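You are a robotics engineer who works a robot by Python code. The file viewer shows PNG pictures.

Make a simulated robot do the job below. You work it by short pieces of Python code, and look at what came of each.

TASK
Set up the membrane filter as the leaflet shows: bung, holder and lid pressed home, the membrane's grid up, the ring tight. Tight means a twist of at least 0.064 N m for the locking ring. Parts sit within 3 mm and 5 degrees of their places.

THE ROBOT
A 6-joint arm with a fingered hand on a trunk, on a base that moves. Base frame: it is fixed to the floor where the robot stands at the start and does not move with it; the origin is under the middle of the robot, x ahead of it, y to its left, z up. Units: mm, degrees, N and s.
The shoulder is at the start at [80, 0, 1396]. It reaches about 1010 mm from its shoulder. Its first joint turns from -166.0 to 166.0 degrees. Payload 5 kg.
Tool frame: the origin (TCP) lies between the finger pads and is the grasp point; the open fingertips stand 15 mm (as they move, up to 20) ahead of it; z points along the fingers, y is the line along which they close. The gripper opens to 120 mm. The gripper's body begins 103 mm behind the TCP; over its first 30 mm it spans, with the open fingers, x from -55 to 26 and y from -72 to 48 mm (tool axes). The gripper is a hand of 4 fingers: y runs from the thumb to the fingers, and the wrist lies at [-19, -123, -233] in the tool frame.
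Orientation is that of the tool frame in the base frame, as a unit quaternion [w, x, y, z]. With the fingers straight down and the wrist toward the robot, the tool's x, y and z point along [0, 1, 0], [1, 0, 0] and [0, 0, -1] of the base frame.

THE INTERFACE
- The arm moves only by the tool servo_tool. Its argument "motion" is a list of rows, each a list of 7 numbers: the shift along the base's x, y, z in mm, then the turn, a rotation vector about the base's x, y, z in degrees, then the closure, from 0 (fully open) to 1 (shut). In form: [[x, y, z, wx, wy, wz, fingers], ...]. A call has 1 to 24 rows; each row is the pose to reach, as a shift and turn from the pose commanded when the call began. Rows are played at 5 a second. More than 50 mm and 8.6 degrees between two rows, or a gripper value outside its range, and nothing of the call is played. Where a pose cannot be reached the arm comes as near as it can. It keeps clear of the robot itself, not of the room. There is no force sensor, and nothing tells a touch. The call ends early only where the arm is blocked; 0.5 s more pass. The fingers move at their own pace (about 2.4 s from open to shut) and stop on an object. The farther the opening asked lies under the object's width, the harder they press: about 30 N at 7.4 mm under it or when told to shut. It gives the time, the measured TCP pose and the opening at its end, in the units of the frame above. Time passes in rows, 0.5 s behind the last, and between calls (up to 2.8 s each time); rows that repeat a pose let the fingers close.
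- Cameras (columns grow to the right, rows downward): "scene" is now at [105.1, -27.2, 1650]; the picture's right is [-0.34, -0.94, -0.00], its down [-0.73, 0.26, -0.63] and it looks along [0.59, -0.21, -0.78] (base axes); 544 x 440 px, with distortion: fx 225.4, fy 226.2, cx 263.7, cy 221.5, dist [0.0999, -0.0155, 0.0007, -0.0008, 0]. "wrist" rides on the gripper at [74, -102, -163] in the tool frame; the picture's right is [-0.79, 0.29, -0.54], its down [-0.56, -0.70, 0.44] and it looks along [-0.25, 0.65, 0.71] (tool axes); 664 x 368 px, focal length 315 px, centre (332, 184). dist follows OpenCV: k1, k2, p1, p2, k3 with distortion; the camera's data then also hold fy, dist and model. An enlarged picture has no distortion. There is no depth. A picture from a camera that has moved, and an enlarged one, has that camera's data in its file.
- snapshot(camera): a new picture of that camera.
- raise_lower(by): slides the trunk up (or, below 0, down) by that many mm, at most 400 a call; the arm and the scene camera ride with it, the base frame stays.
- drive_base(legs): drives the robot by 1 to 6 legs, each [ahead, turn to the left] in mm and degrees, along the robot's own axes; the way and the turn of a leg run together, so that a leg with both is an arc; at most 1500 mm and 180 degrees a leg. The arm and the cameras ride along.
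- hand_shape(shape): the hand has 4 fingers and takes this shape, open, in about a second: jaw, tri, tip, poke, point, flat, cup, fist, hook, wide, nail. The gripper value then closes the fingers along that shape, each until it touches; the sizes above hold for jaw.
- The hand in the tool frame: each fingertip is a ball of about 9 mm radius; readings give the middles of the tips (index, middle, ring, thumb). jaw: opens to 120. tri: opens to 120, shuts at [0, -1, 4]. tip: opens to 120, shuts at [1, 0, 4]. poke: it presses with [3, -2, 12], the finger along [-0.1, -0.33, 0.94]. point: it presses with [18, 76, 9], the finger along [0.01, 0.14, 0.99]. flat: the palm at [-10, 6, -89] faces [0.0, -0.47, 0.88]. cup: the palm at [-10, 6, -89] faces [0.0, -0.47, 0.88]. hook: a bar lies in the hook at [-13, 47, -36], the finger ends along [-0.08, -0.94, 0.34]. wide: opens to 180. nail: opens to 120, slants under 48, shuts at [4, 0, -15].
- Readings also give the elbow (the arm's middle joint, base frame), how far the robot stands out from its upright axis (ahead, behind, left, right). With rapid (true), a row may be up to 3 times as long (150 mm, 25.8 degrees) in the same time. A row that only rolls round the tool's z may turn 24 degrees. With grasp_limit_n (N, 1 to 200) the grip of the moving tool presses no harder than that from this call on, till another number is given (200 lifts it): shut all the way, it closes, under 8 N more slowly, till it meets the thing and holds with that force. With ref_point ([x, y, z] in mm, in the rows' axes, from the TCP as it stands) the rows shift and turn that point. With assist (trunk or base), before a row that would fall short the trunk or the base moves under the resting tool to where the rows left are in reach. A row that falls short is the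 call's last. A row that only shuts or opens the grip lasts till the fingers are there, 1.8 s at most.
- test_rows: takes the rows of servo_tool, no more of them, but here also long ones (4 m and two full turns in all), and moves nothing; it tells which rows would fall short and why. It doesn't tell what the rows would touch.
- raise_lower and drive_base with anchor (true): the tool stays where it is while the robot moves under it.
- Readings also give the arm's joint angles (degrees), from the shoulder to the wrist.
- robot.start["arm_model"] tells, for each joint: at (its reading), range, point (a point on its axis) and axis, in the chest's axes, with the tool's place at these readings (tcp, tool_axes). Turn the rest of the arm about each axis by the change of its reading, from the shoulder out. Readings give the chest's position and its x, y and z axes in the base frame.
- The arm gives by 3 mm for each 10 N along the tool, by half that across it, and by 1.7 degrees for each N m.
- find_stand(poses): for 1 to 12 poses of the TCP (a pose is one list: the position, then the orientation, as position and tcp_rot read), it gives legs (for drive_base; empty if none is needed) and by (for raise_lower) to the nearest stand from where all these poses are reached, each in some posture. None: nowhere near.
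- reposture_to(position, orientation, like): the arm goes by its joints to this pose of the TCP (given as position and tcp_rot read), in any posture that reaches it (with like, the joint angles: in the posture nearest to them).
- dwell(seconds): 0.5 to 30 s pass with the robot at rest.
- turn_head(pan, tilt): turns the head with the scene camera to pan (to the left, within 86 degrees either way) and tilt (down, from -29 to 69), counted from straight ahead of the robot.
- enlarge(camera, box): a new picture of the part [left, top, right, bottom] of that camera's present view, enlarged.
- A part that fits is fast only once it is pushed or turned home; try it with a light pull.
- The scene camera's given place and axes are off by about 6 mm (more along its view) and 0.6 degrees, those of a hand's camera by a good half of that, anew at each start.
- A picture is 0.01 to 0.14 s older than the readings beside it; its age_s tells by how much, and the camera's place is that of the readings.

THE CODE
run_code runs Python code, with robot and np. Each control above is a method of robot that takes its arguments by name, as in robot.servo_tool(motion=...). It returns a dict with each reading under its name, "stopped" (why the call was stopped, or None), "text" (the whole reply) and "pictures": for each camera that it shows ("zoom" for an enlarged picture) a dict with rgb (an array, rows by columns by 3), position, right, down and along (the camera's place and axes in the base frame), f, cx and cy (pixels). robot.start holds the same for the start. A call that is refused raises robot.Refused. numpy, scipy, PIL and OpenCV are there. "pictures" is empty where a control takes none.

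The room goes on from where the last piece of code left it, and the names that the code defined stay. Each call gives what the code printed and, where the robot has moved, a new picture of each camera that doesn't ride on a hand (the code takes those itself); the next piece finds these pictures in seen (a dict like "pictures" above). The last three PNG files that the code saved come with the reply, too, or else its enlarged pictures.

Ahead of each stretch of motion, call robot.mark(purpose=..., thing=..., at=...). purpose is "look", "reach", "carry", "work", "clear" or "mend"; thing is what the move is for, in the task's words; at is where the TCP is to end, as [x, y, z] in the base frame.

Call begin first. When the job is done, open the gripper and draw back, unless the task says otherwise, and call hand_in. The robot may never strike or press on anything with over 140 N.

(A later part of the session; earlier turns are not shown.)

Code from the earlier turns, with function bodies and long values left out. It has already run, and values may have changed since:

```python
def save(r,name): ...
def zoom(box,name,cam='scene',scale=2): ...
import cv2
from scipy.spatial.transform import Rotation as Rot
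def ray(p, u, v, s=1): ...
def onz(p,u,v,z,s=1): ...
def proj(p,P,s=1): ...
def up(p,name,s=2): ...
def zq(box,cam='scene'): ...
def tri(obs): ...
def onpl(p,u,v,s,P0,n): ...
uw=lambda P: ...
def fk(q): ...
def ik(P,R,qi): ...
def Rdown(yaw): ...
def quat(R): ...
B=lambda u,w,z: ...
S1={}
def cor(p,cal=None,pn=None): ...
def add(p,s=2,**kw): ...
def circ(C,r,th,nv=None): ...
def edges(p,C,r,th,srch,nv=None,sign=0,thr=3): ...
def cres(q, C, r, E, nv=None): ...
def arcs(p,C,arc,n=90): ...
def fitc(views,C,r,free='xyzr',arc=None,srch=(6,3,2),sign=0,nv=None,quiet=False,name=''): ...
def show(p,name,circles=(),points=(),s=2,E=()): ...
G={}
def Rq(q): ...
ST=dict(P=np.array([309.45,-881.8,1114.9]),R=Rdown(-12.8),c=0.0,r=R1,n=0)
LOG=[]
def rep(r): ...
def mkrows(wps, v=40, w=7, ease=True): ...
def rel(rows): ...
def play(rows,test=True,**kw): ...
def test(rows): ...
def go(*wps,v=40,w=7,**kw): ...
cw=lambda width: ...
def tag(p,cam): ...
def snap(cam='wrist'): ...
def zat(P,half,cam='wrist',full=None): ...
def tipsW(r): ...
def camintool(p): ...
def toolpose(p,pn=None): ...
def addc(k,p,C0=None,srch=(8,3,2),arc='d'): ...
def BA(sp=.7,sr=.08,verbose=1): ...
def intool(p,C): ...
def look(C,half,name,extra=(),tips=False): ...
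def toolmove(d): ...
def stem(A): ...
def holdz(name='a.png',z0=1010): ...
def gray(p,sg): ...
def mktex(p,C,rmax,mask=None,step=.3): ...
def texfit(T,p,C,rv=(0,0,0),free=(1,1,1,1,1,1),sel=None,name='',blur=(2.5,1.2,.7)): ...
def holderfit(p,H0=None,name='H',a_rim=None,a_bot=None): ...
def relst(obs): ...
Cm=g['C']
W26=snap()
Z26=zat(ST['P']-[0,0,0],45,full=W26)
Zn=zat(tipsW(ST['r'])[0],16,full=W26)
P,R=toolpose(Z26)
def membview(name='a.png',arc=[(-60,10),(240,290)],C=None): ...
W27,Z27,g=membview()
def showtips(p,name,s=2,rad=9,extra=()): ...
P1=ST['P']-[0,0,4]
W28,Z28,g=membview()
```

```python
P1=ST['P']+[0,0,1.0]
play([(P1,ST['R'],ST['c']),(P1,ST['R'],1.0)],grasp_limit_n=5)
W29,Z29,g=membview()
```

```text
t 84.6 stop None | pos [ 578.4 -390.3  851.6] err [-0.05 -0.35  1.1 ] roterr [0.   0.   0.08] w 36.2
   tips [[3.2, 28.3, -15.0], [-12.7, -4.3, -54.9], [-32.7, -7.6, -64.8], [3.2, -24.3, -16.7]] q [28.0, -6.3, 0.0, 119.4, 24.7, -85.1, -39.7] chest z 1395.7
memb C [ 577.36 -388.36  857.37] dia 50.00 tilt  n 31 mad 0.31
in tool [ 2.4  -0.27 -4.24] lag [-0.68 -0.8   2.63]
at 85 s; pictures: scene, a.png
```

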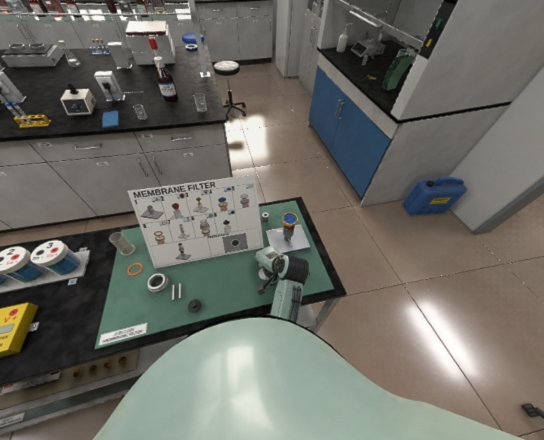

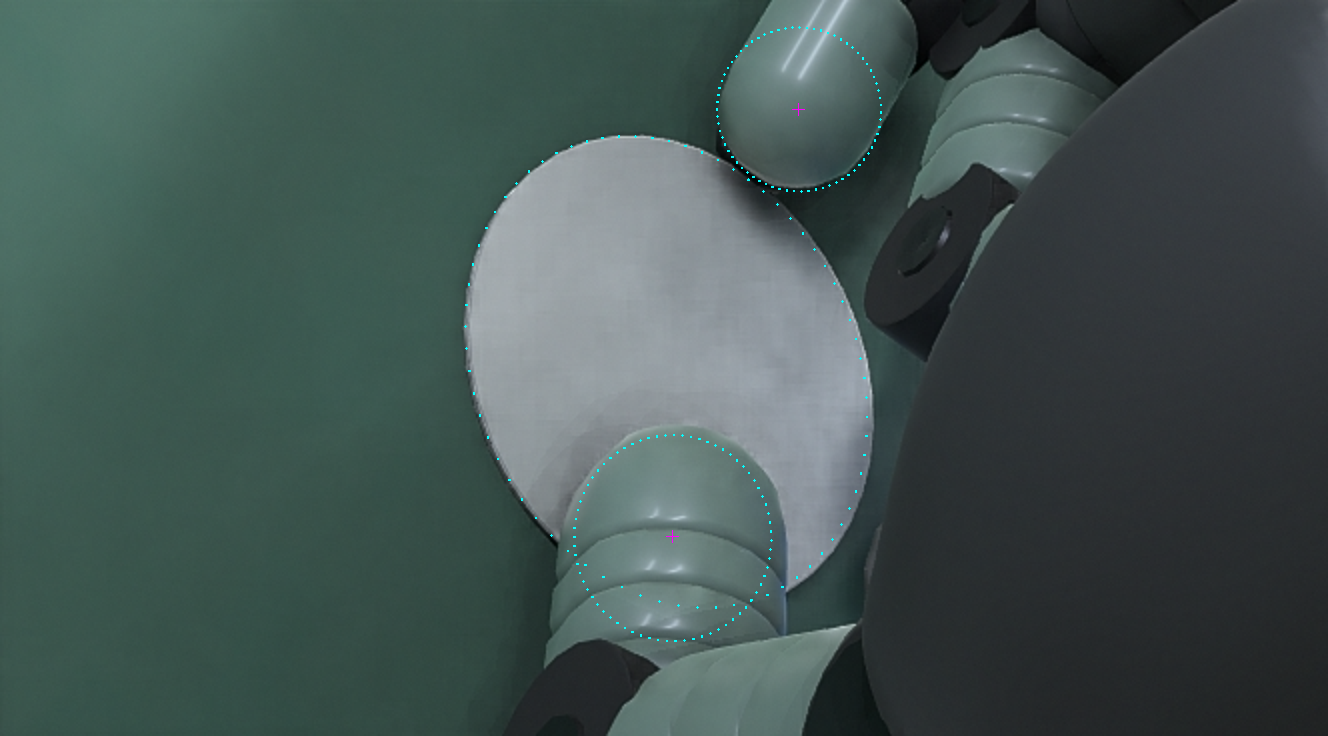

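```python
rep(robot.dwell(seconds=0.5))
W30=snap();Z30=zat(Cm,36,full=W30)
g=fitc(Z30,Cm+[2,-1,0],25,free='xyzt',arc=[(-120,5),(130,170),(205,240)],srch=(10,5,2),name='memb');print(intool(Z30,g['C']))
showtips(Z30,'a.png',extra=[g])
P,R=toolpose(Z30)
Zn=zat(P+R@[2.5,25,-6],13,full=W30);show(Zn,'b.png')
SF=snap('scene');Zs=zat(Cm,42,'scene',SF);show(Zs,'c.png')
```

```text
t 85.1 stop None | pos [ 578.3 -390.3  851.5] err [-0.15 -0.35  1.  ] roterr [0.   0.   0.08] w 35.2
   tips [[3.2, 28.3, -15.0], [-12.7, -4.3, -54.9], [-32.7, -7.6, -64.8], [2.7, -21.4, -16.9]] q [27.9, -6.3, 0.0, 119.4, 24.7, -85.1, -39.7] chest z 1395.7
memb C [ 577.1 -386.4  857.8] dia 50.00 tilt [-0.46  0.77] n 49 mad 0.18
[ 2.56 -0.65 -5.29]
at 85 s; pictures: scene, a.png, b.png, c.png
```

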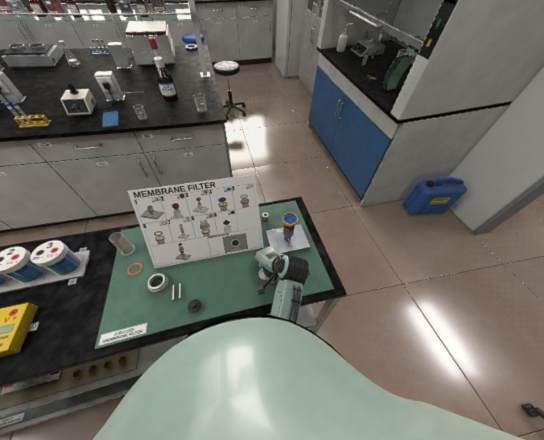

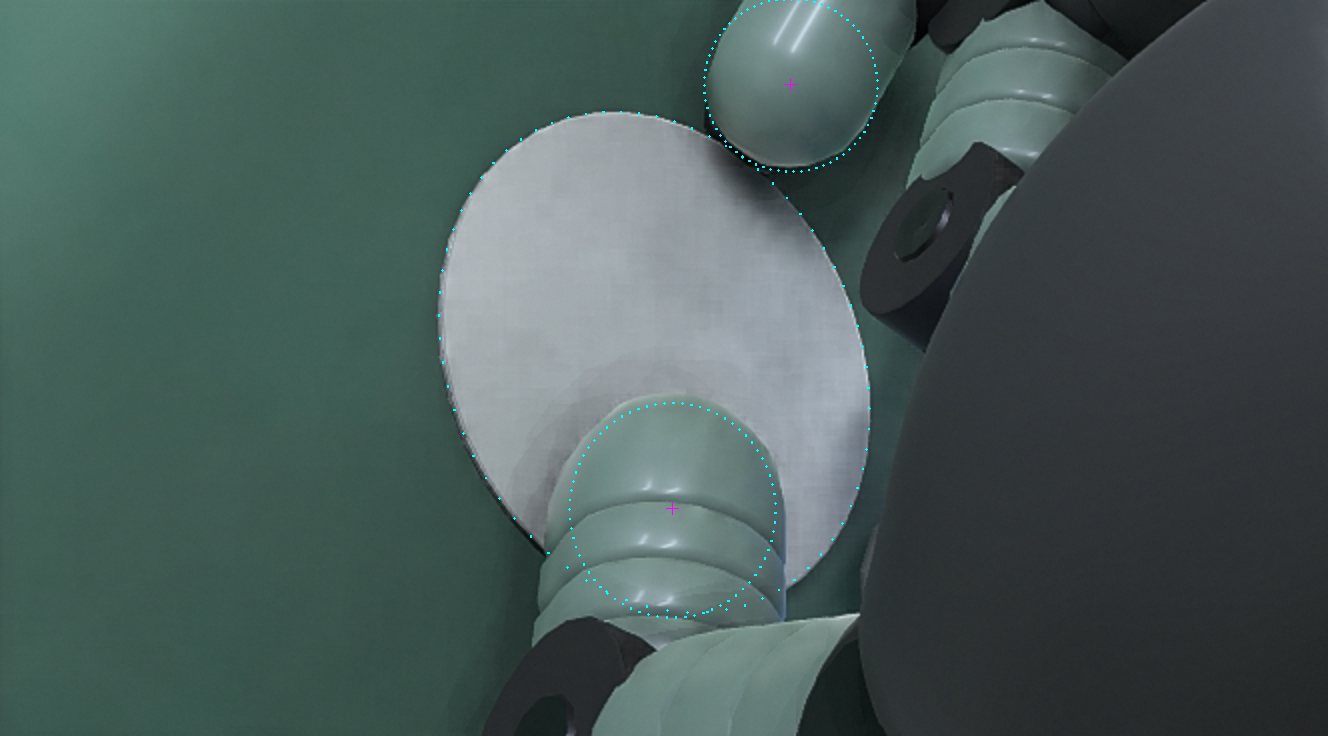

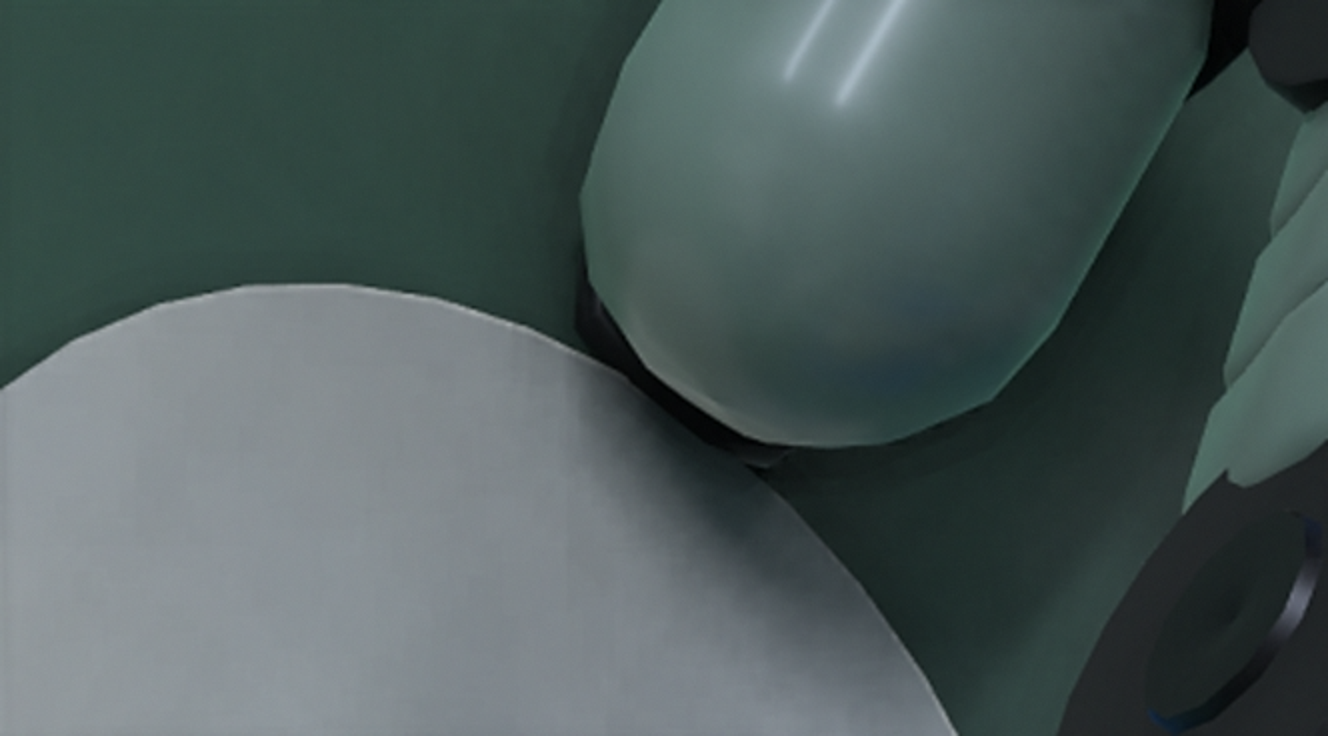

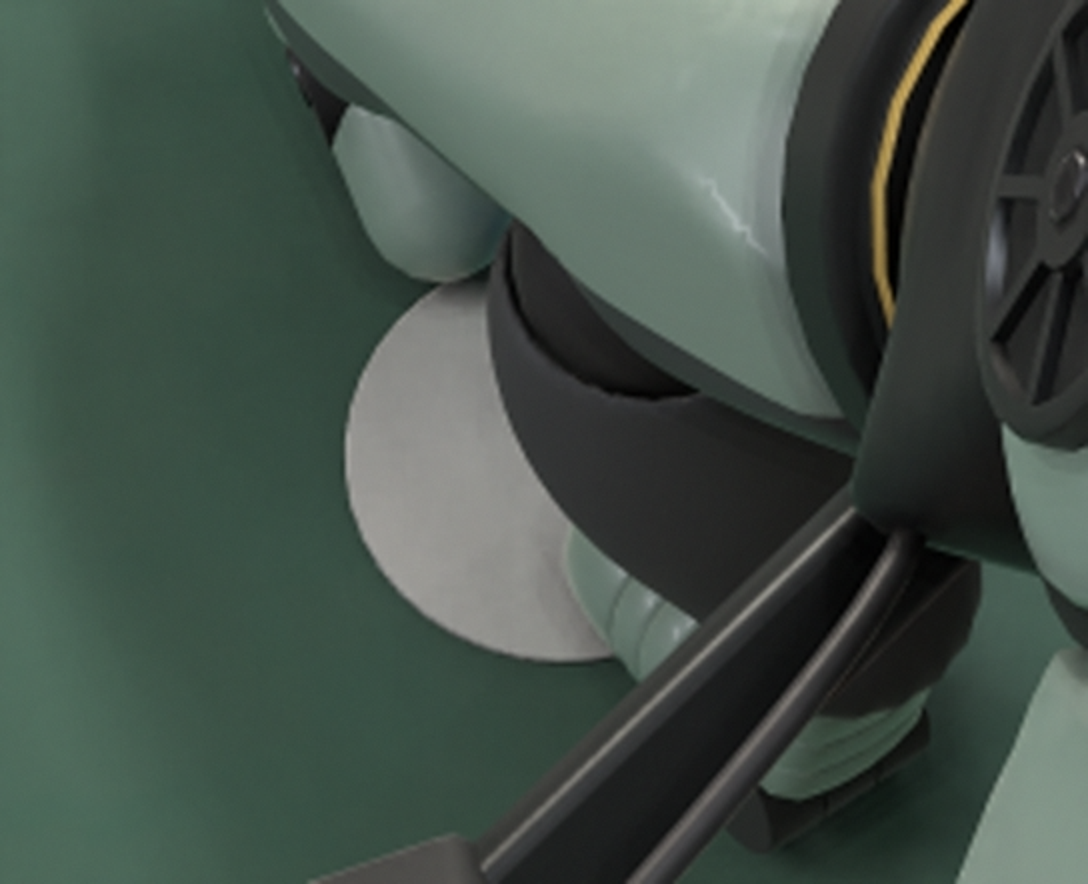

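```python
R1t=Rot.from_rotvec(np.radians(-1.0)*np.array([-np.sin(np.radians(3)),np.cos(np.radians(3)),0])).as_matrix()@Rdown(3)
print('thumb lower by',(R1t@[0,-28,-5]-R1t@[0,28,-5])[2])
P0=ST['P'].copy();P1=P0+[-1.6,0,5.5]
play([(P0+[0,0,5.5],ST['R'],cw(38)),(P1,R1t,cw(47.5)),(P1,R1t,cw(47.5))])
P2=P1.copy();P2[2]=849.8
play([((P1+P2)/2,R1t,cw(47.5)),(P2,R1t,cw(47.5)),(P2,R1t,cw(47.5))])
W31,Z31,g=membview()
```

```text
thumb lower by -0.977334760487877
t 85.9 stop None | pos [ 575.8 -390.3  856.4] err [-1.05 -0.35  0.4 ] roterr [ 0.06 -0.05  0.08] w 47.5
   tips [[2.1, 33.9, -14.7], [-12.7, -4.3, -54.9], [-32.7, -7.6, -64.8], [1.9, -34.2, -16.6]] q [28.8, -6.9, 0.0, 120.3, 25.8, -84.9, -40.3] chest z 1395.7
t 86.7 stop None | pos [ 576.7 -390.6  852.1] err [-0.15 -0.65  2.3 ] roterr [-0.1  -0.22  0.08] w 47.9
   tips [[2.1, 33.9, -14.7], [-12.7, -4.3, -54.9], [-32.7, -7.6, -64.8], [1.9, -34.2, -16.6]] q [28.6, -7.1, 0.0, 119.7, 25.7, -83.9, -40.5] chest z 1395.8
memb C [ 574.86 -387.55  857.37] dia 50.00 tilt  n 31 mad 0.20
in tool [ 2.53 -1.88 -4.69] lag [ 0.11 -0.04  2.93]
at 87 s; pictures: scene, a.png
```

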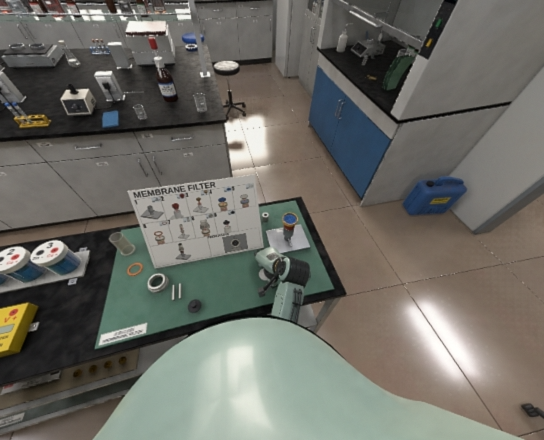

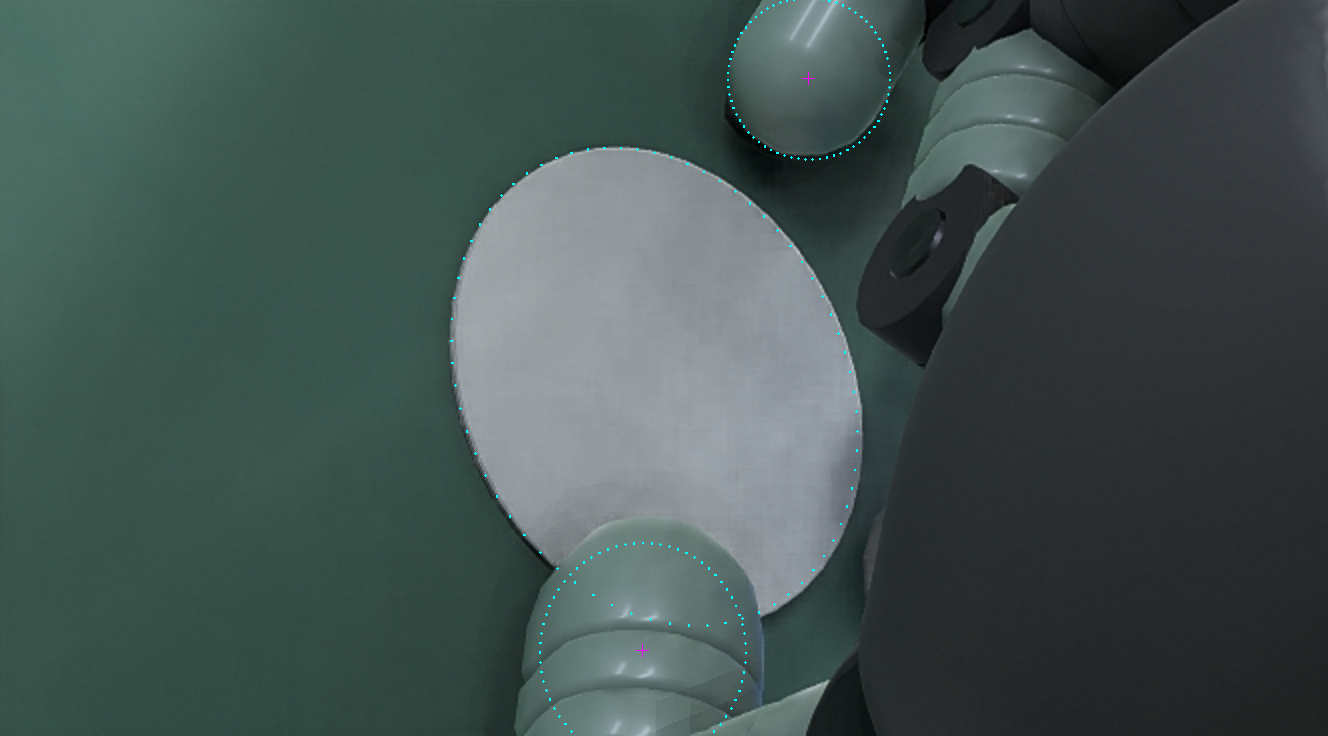

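```python
P1=ST['P']+[-2.7,0,0.8]
play([(P1,R1t,ST['c'])]*3)
W32,Z32,g=membview()
```

```text
t 87.8 stop None | pos [ 574.7 -388.9  853.1] err [0.55 1.05 2.5 ] roterr [-0.11 -0.06  0.08] w 47.1
   tips [[2.1, 32.6, -13.6], [-12.7, -4.3, -54.9], [-32.7, -7.6, -64.8], [3.3, -32.6, -16.2]] q [28.9, -7.3, 0.0, 120.1, 25.8, -84.3, -40.7] chest z 1395.7
memb C [ 572.19 -387.15  857.37] dia 50.00 tilt  n 31 mad 0.21
in tool [ 3.29 -1.1  -4.49] lag [-0.6  -0.44  2.3 ]
at 88 s; pictures: scene, a.png
```

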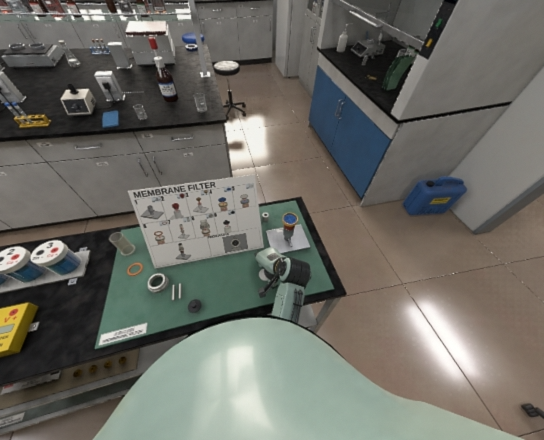

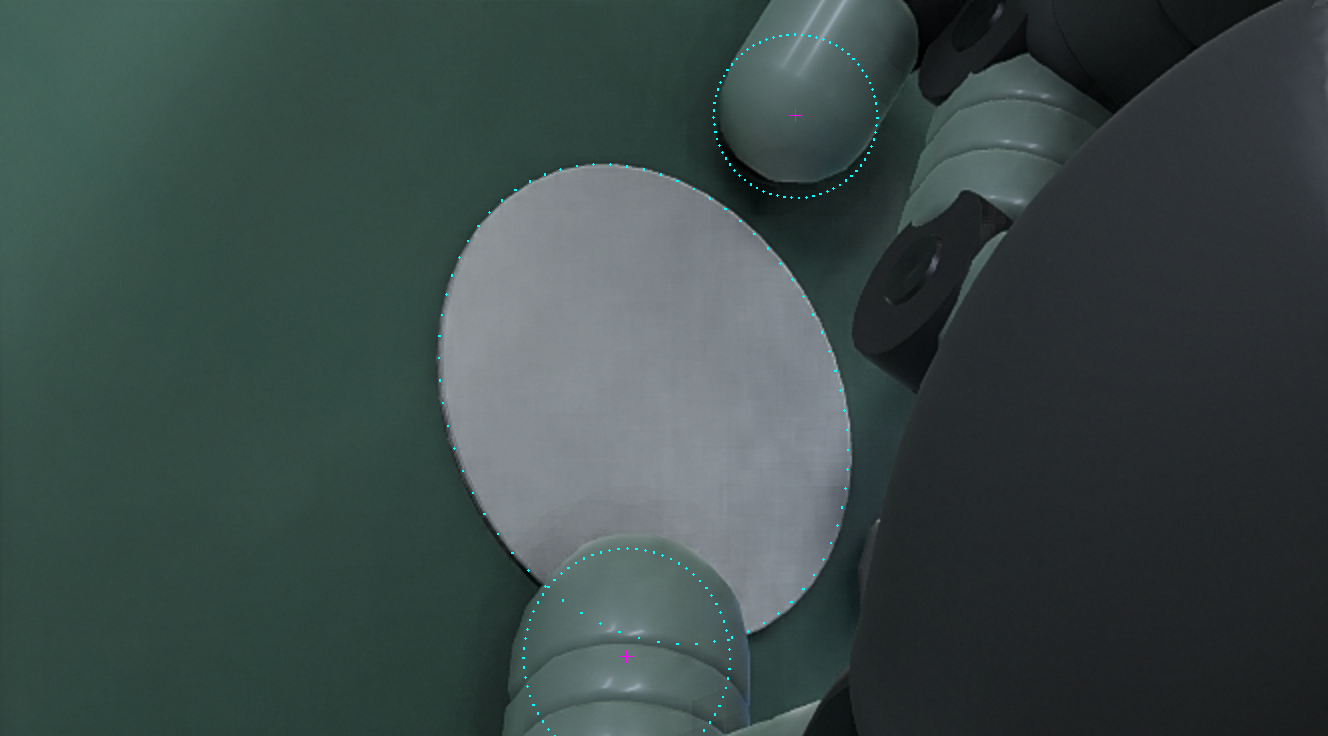

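```python
Zs85=Zs
SF=snap('scene');Zs=zat(Cm,42,'scene',SF);show(Zs,'c.png')
def fixs(p):
    q=dict(p);q.update({k:S1['man'][k] for k in('position','right','down','along')});q['pid']='s1';return q
for p in (Zs85,Zs):
    g=fitc(fixs(p),[576,-388,857.4],25,free='xy',arc=[(-125,0)],srch=(10,4,2),name='memb scene')
fitc(fixs(S1['discs']),G['memb']['C'],25,free='xy',srch=(4,2),name='ref');
```

```text
memb scene C [ 576.   -388.51  857.4 ] dia 50.00 tilt  n 32 mad 0.14
memb scene C [ 571.45 -388.06  857.4 ] dia 50.00 tilt  n 32 mad 0.12
ref C [ 550.21 -516.49  869.92] dia 50.00 tilt  n 90 mad 0.19
at 88 s; pictures: c.png
```

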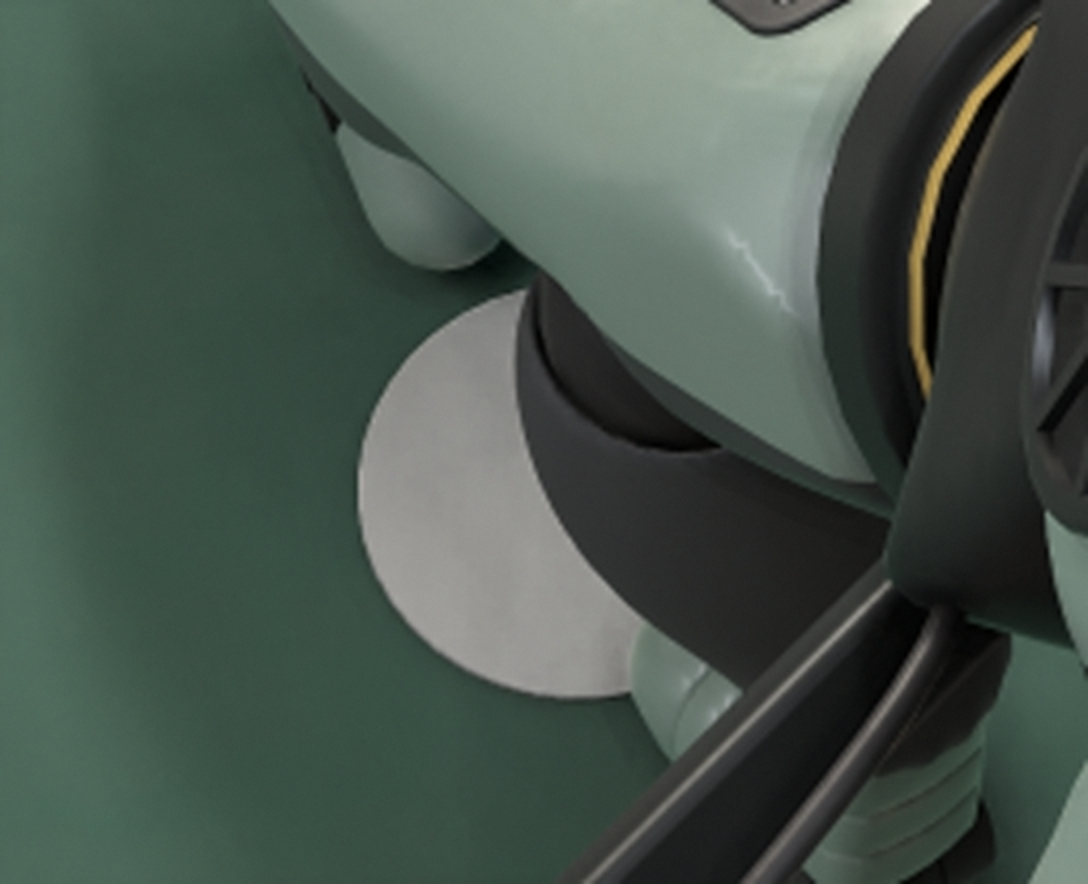

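```python
R1t=Rot.from_rotvec(np.radians(-0.8)*np.array([-np.sin(np.radians(3)),np.cos(np.radians(3)),0])).as_matrix()@Rdown(3)
P0=ST['P'].copy();P1=P0+[-4.3,0.3,5.5]
play([(P0+[0,0,5.5],ST['R'],ST['c']),(P0+[-1,0,6],R1t,ST['c']),(P1,R1t,ST['c']),(P1-[0,0,1],R1t,ST['c'])])
Cm=np.array([571.8,-387.6,857.4])
W33,Z33,g=membview()
```

```text
t 88.9 stop None | pos [ 569.4 -390.4  853.9] err [-0.45 -0.75 -1.2 ] roterr [-0.02 -0.17 -0.  ] w 48.3
   tips [[3.2, 33.2, -14.8], [-12.7, -4.3, -54.9], [-32.7, -7.6, -64.8], [3.6, -34.2, -16.1]] q [29.4, -7.8, 0.0, 120.8, 26.1, -84.8, -41.0] chest z 1395.7
memb C [ 569.56 -387.68  857.4 ] dia 50.00 tilt  n 31 mad 0.20
in tool [ 2.04  0.56 -2.81] lag [-0.69 -0.1  -0.52]
at 89 s; pictures: scene, a.png
```

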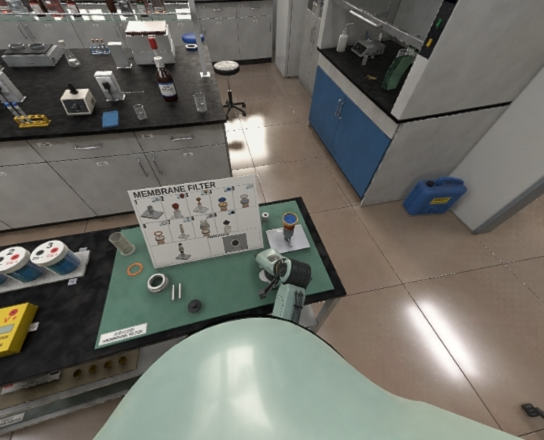

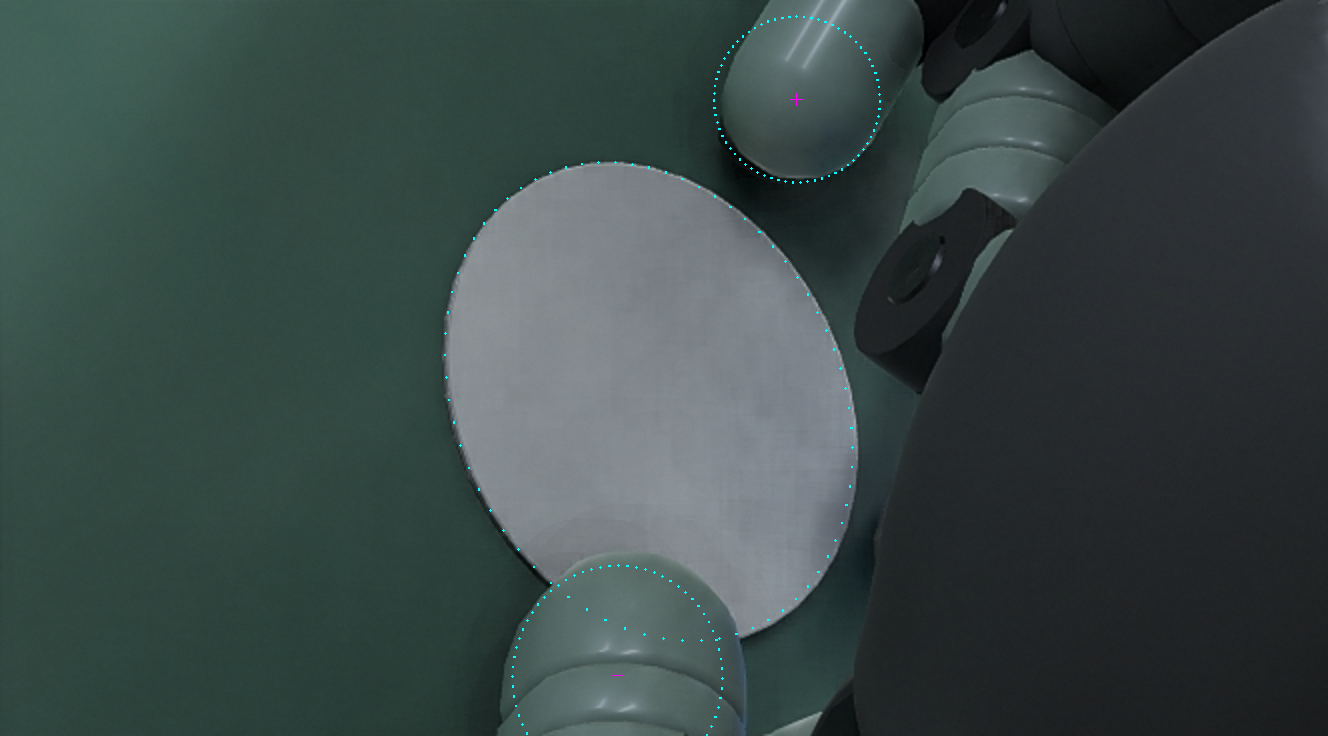

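```python
for Zx,C in ((Z27,[577.7,-387.5,857.4]),(Z28,[577,-388.3,857.4]),(Z30,[577.1,-386.4,857.8]),(Z31,[574.9,-387.5,857.4]),(Z32,[572.2,-387.1,857.4]),(Z33,g['C'])):
    gg=fitc(Zx,C,25,free='xyzt',arc=[(-180,-70),(110,178)] if Zx is not Z30 else [(-150,-70),(110,170)],srch=(5,3,2),name='memb');print('    tool',intool(Zx,gg['C']))
SF=snap('scene');Zs=zat(Cm,42,'scene',SF);show(Zs,'c.png')
fitc(fixs(Zs),[571,-388,857.4],25,free='xy',arc=[(-125,0)],srch=(10,4,2),name='memb scene')
P,R=toolpose(Z33);Zn=zat(P+R@[18,-16,-4],12,full=W33);show(Zn,'b.png');show(Z33,'a.png',[gg])
```

```text
memb C [ 577.15 -387.33  858.35] dia 50.00 tilt [-0.26  0.16] n 46 mad 0.08
    tool [ 2.61 -1.48 -4.65]
memb C [ 575.87 -388.03  859.06] dia 50.00 tilt [-0.35  0.09] n 46 mad 0.08
    tool [ 2.8  -1.99 -6.08]
memb C [ 576.81 -386.34  858.32] dia 50.00 tilt [-0.11  0.18] n 35 mad 0.07
    tool [ 2.64 -0.94 -5.8 ]
memb C [ 573.83 -387.21  858.9 ] dia 50.00 tilt [-0.6   0.02] n 46 mad 0.10
    tool [ 2.92 -2.85 -6.24]
memb C [ 571.69 -387.04  858.12] dia 50.00 tilt [-0.55 -0.02] n 46 mad 0.08
    tool [ 3.42 -1.58 -5.26]
memb C [ 568.52 -387.34  858.9 ] dia 50.00 tilt [-0.48  0.19] n 46 mad 0.08
    tool [ 2.43 -0.44 -4.33]
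memb scene C [ 568.03 -387.72  857.4 ] dia 50.00 tilt  n 32 mad 0.12
at 89 s; pictures: c.png, b.png, a.png
```

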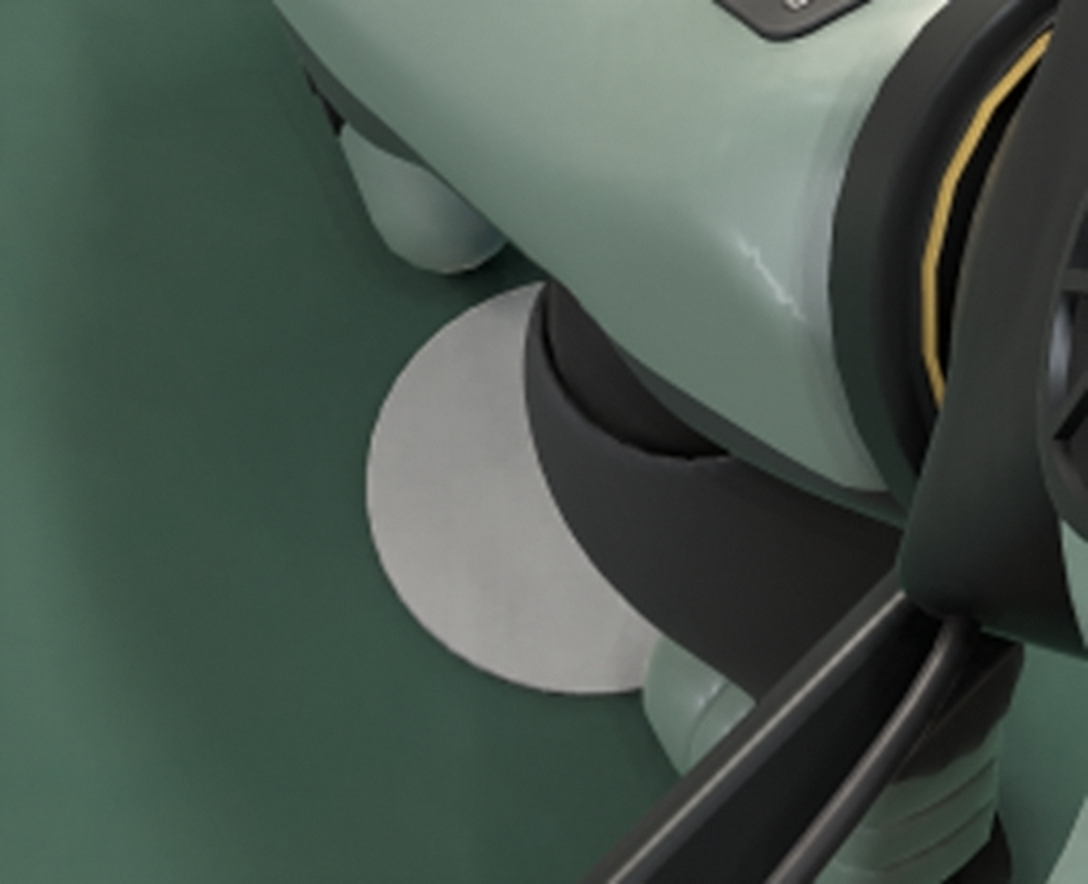

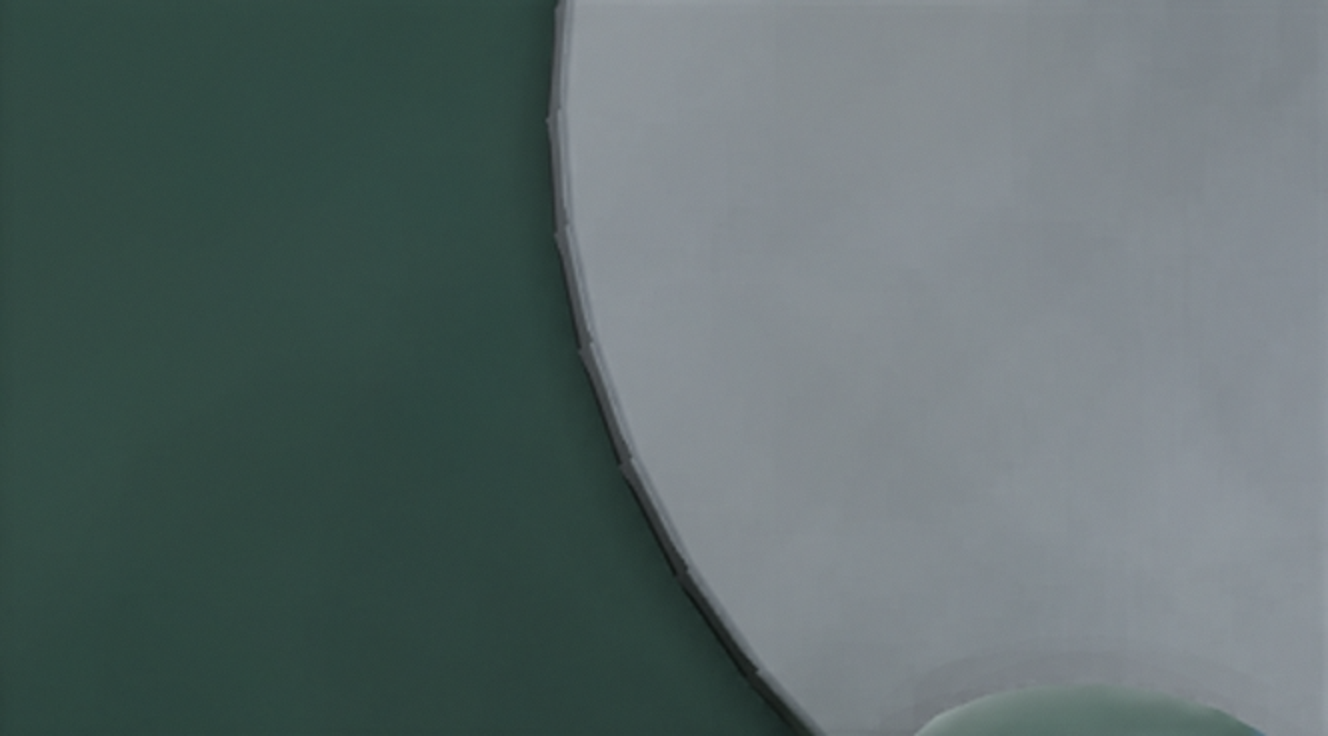

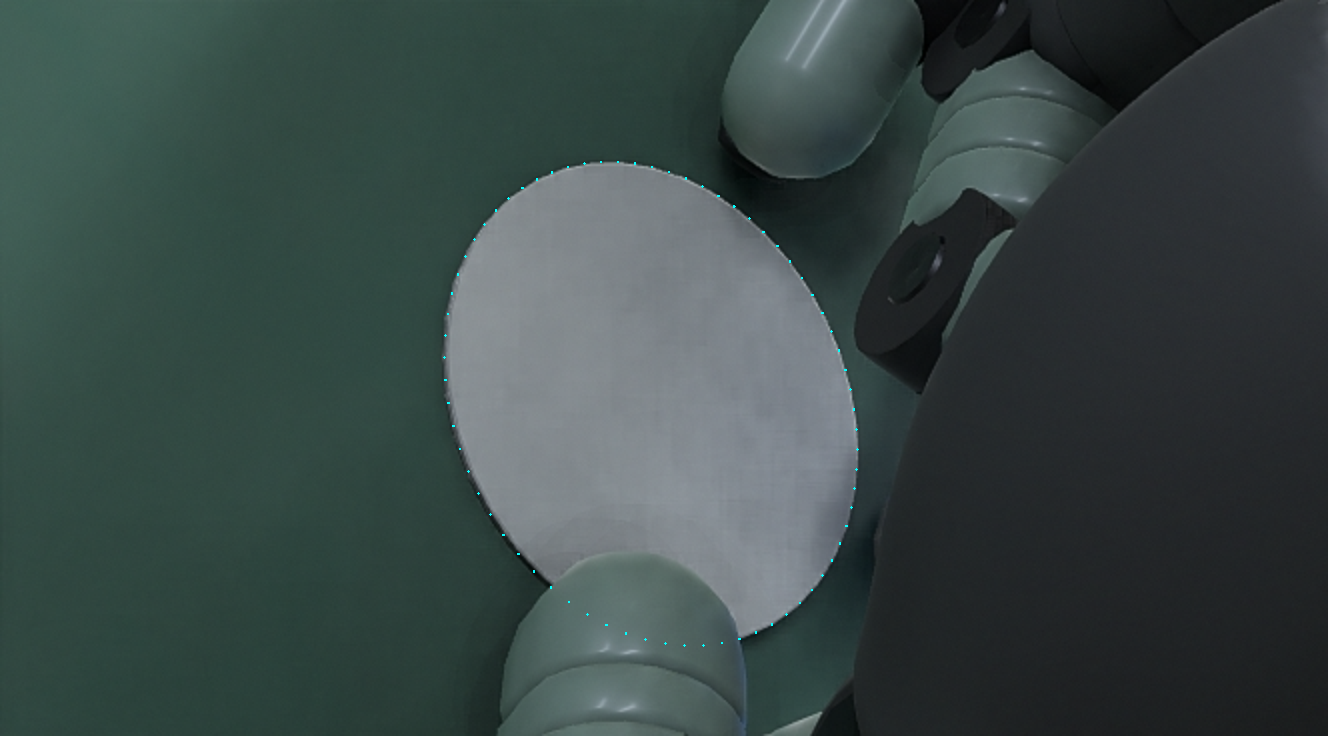

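```python
for P_,R_,r in LOG[-12:]: print(r['t'],r['chest position'],r['chest axes'][0],r['robot x, y, heading'],P_)
Zl=tag(robot.enlarge(camera='scene',box=[100,222,215,320])['pictures']['zoom'],'scene')
a=S1['left']['rgb'].astype(np.float32).mean(2);b=Zl['rgb'].astype(np.float32).mean(2)
for n,(x0,y0,x1,y1) in dict(ring=(210,220,320,330),gasket=(125,175,210,250),leaflet=(250,20,540,170),lid=(390,340,470,420),matedge=(20,250,110,440)).items():
    print(n,cv2.phaseCorrelate(a[y0:y1,x0:x1].copy(),b[y0:y1,x0:x1].copy(),cv2.createHanningWindow((x1-x0,y1-y0),cv2.CV_32F)))
print(Zl['f'],S1['left']['f'],Zl['position'],S1['left']['position'])
for p in (Zs85,Zs): print(p['position'],p['along'],p['cx'],p['cy'],p['f'])
show(Zl,'a.png')
```

```text
77.1 [134.3, -188.5, 1395.7] [0.9751, -0.2217, 0.0] [135.0, -190.6, -12.6] [ 574.38 -388.51  915.  ]
78.8 [134.4, -188.5, 1395.7] [0.9751, -0.2217, 0.0] [135.1, -190.6, -12.6] [ 574.38 -388.51  900.  ]
80.5 [134.3, -188.5, 1395.7] [0.9751, -0.2217, 0.0001] [135.1, -190.6, -12.6] [ 575.4 -389.1  872. ]
81.0 [134.3, -188.5, 1395.7] [0.9751, -0.2217, 0.0] [135.1, -190.6, -12.6] [ 575.4 -389.1  872. ]
82.5 [134.4, -188.6, 1395.7] [0.9751, -0.2217, -0.0001] [135.1, -190.6, -12.6] [ 578.45 -389.95  853.5 ]
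83.3 [134.1, -188.4, 1395.7] [0.9751, -0.2217, 0.0002] [135.1, -190.6, -12.6] [ 578.45 -389.95  849.5 ]
84.6 [133.9, -188.5, 1395.7] [0.9751, -0.2218, 0.0003] [135.0, -190.6, -12.6] [ 578.45 -389.95  850.5 ]
85.1 [134.0, -188.5, 1395.7] [0.9751, -0.2218, 0.0002] [135.0, -190.6, -12.6] [ 578.45 -389.95  850.5 ]
85.9 [133.9, -188.3, 1395.7] [0.9751, -0.2217, 0.0004] [135.1, -190.6, -12.6] [ 576.85 -389.95  856.  ]
86.7 [133.9, -188.5, 1395.8] [0.9751, -0.2218, 0.0004] [135.1, -190.6, -12.6] [ 576.85 -389.95  849.8 ]
87.8 [134.1, -188.3, 1395.7] [0.9751, -0.2216, 0.0003] [135.1, -190.6, -12.6] [ 574.15 -389.95  850.6 ]
88.9 [134.4, -188.6, 1395.7] [0.9751, -0.2218, -0.0001] [135.0, -190.6, -12.6] [ 569.85 -389.65  855.1 ]
ring ((0.1858610679389514, -0.06277537953393164), 0.9691234311792586)
gasket ((0.16267351123429563, 0.5818375346056897), 0.9249734023765281)
leaflet ((0.14831307123199622, -0.09824040449188942), 1.0108022942437065)
lid ((0.23760984042039013, 0.1157984685234652), 0.9613603565096855)
matedge ((-0.07096622479226511, 0.46192949874503597), 0.7558008032816428)
1041.4 1041.4 [ 235.5 -228.4 1648.7] [ 235.3 -228.7 1648.7]
[ 235.  -228.3 1648.8] [ 0.56 -0.26 -0.79] 258.5 -644.6 3821.7
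[ 235.5 -228.4 1648.7] [ 0.56 -0.26 -0.79] 257.8 -660.6 3821.7
at 89 s; pictures: a.png
```

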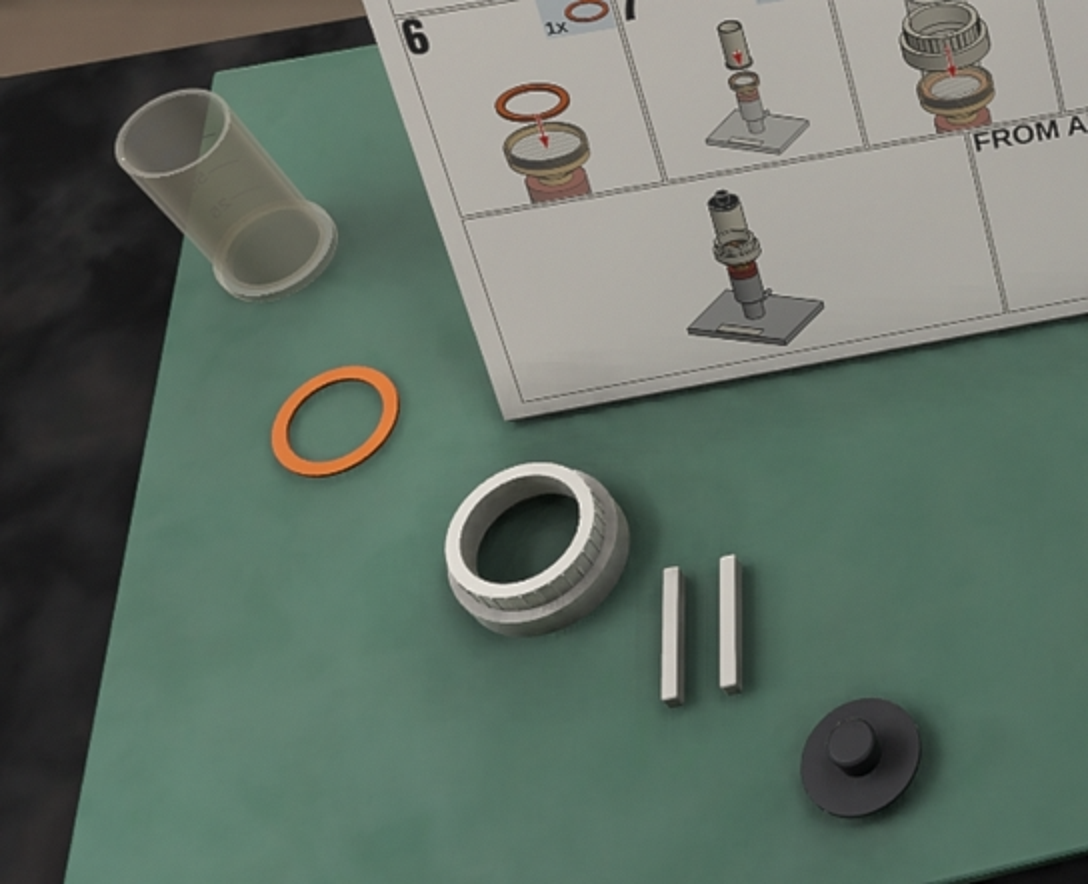

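```python
def membtilt(C,name='a.png',arc=[(-180,-70),(110,178)]):
    w=snap();z=zat(C,38,full=w)
    g=fitc(z,C,25,free='xy',arc=arc,srch=(16,6,3),quiet=True)
    g=fitc(z,g['C'],25,free='xyzt',arc=arc,srch=(5,3,2),name='memb');print('   in tool',intool(z,g['C']),'lag',toolpose(z)[0]-ST['P'])
    showtips(z,name,extra=[g]);return w,z,g
def membscene(C):
    sf=snap('scene');z=zat(C,42,'scene',sf);return z,fitc(fixs(z),np.r_[C[:2],857.4],25,free='xy',arc=[(-120,-5)],srch=(14,5,2),name='memb scene')
P0=ST['P'].copy()
play([(P0+[0,0,2],ST['R'],ST['c']),(P0+[0,0,4],ST['R'],ST['c']),(P0+[0,0,4],ST['R'],ST['c']),(P0+[-2,0,4],ST['R'],ST['c']),(P0+[-3.8,0,4],ST['R'],ST['c']),(P0+[-3.8,0,4],ST['R'],ST['c'])])
Cm=np.array([568.3,-387.5,858.])
W34,Z34,g=membtilt(Cm);Zs,gs=membscene(Cm)
```

```text
t 90.3 stop None | pos [ 564.7 -390.6  858.7] err [-1.35 -0.95 -0.4 ] roterr [-0.01 -0.34 -0.  ] w 48.3
   tips [[3.2, 33.2, -14.8], [-12.7, -4.3, -54.9], [-32.7, -7.6, -64.8], [0.7, -34.1, -15.4]] q [30.0, -7.9, 0.0, 121.8, 26.3, -85.7, -41.1] chest z 1395.7
memb C [ 567.69 -387.43  857.83] dia 50.00 tilt [-0.14  0.15] n 46 mad 0.06
   in tool [2.68 3.52 0.84] lag [-1.75 -0.65 -0.49]
memb scene C [ 568.03 -387.76  857.4 ] dia 50.00 tilt  n 29 mad 0.12
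at 90 s; pictures: scene, a.png
```

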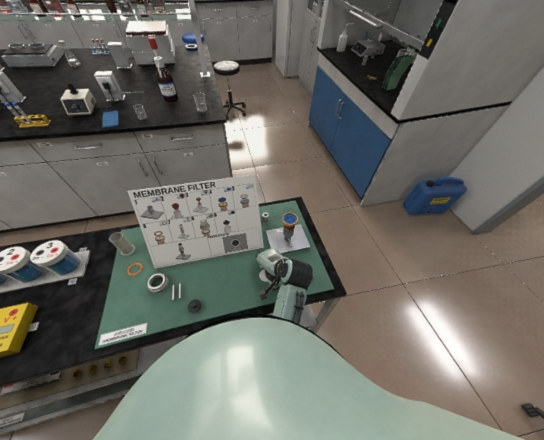

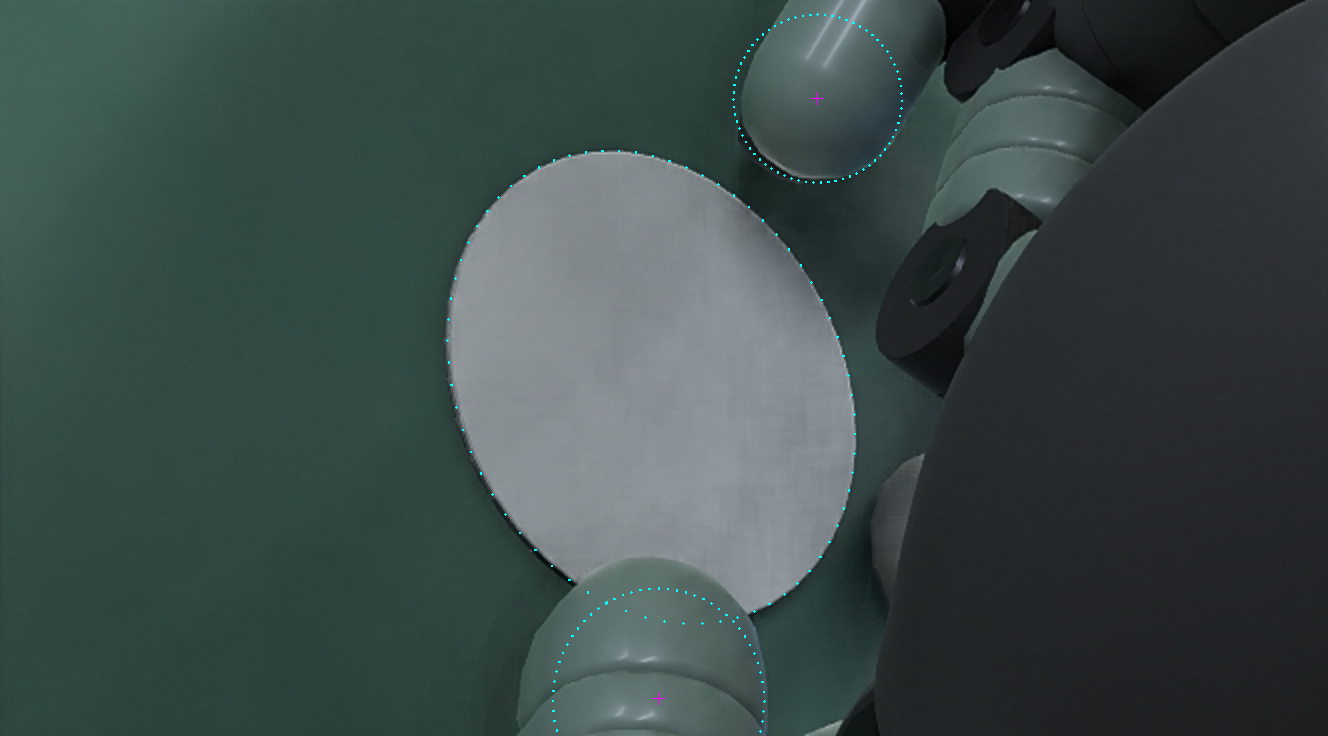

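```python
P1=ST['P']+[0.9,0.1,0];Pz=lambda z:np.r_[P1[:2],z]
play([(Pz(z),ST['R'],ST['c']) for z in (856.5,854,852,850.3,850.3,850.3)])
W35,Z35,g=membtilt(Cm);Zs,gs=membscene(Cm)
P,R=toolpose(Z35);Zn=zat(P+R@[2.5,27,-6],13,full=W35);show(Zn,'b.png')
```

```text
t 91.6 stop None | pos [ 565.9 -389.6  851.4] err [-1.05 -0.05  1.1 ] roterr [-0.01 -0.34 -0.  ] w 48.3
   tips [[3.2, 33.2, -14.8], [-12.7, -4.3, -54.9], [-32.7, -7.6, -64.8], [2.0, -32.5, -17.6]] q [29.7, -8.1, 0.0, 120.8, 26.3, -84.5, -41.5] chest z 1395.8
memb C [ 568.69 -386.86  857.53] dia 50.00 tilt [-0.33  0.25] n 45 mad 0.09
   in tool [ 2.35  2.58 -6.02] lag [-0.6   0.21  1.16]
memb scene C [ 568.24 -387.79  857.4 ] dia 50.00 tilt  n 29 mad 0.15
at 92 s; pictures: scene, a.png, b.png
```

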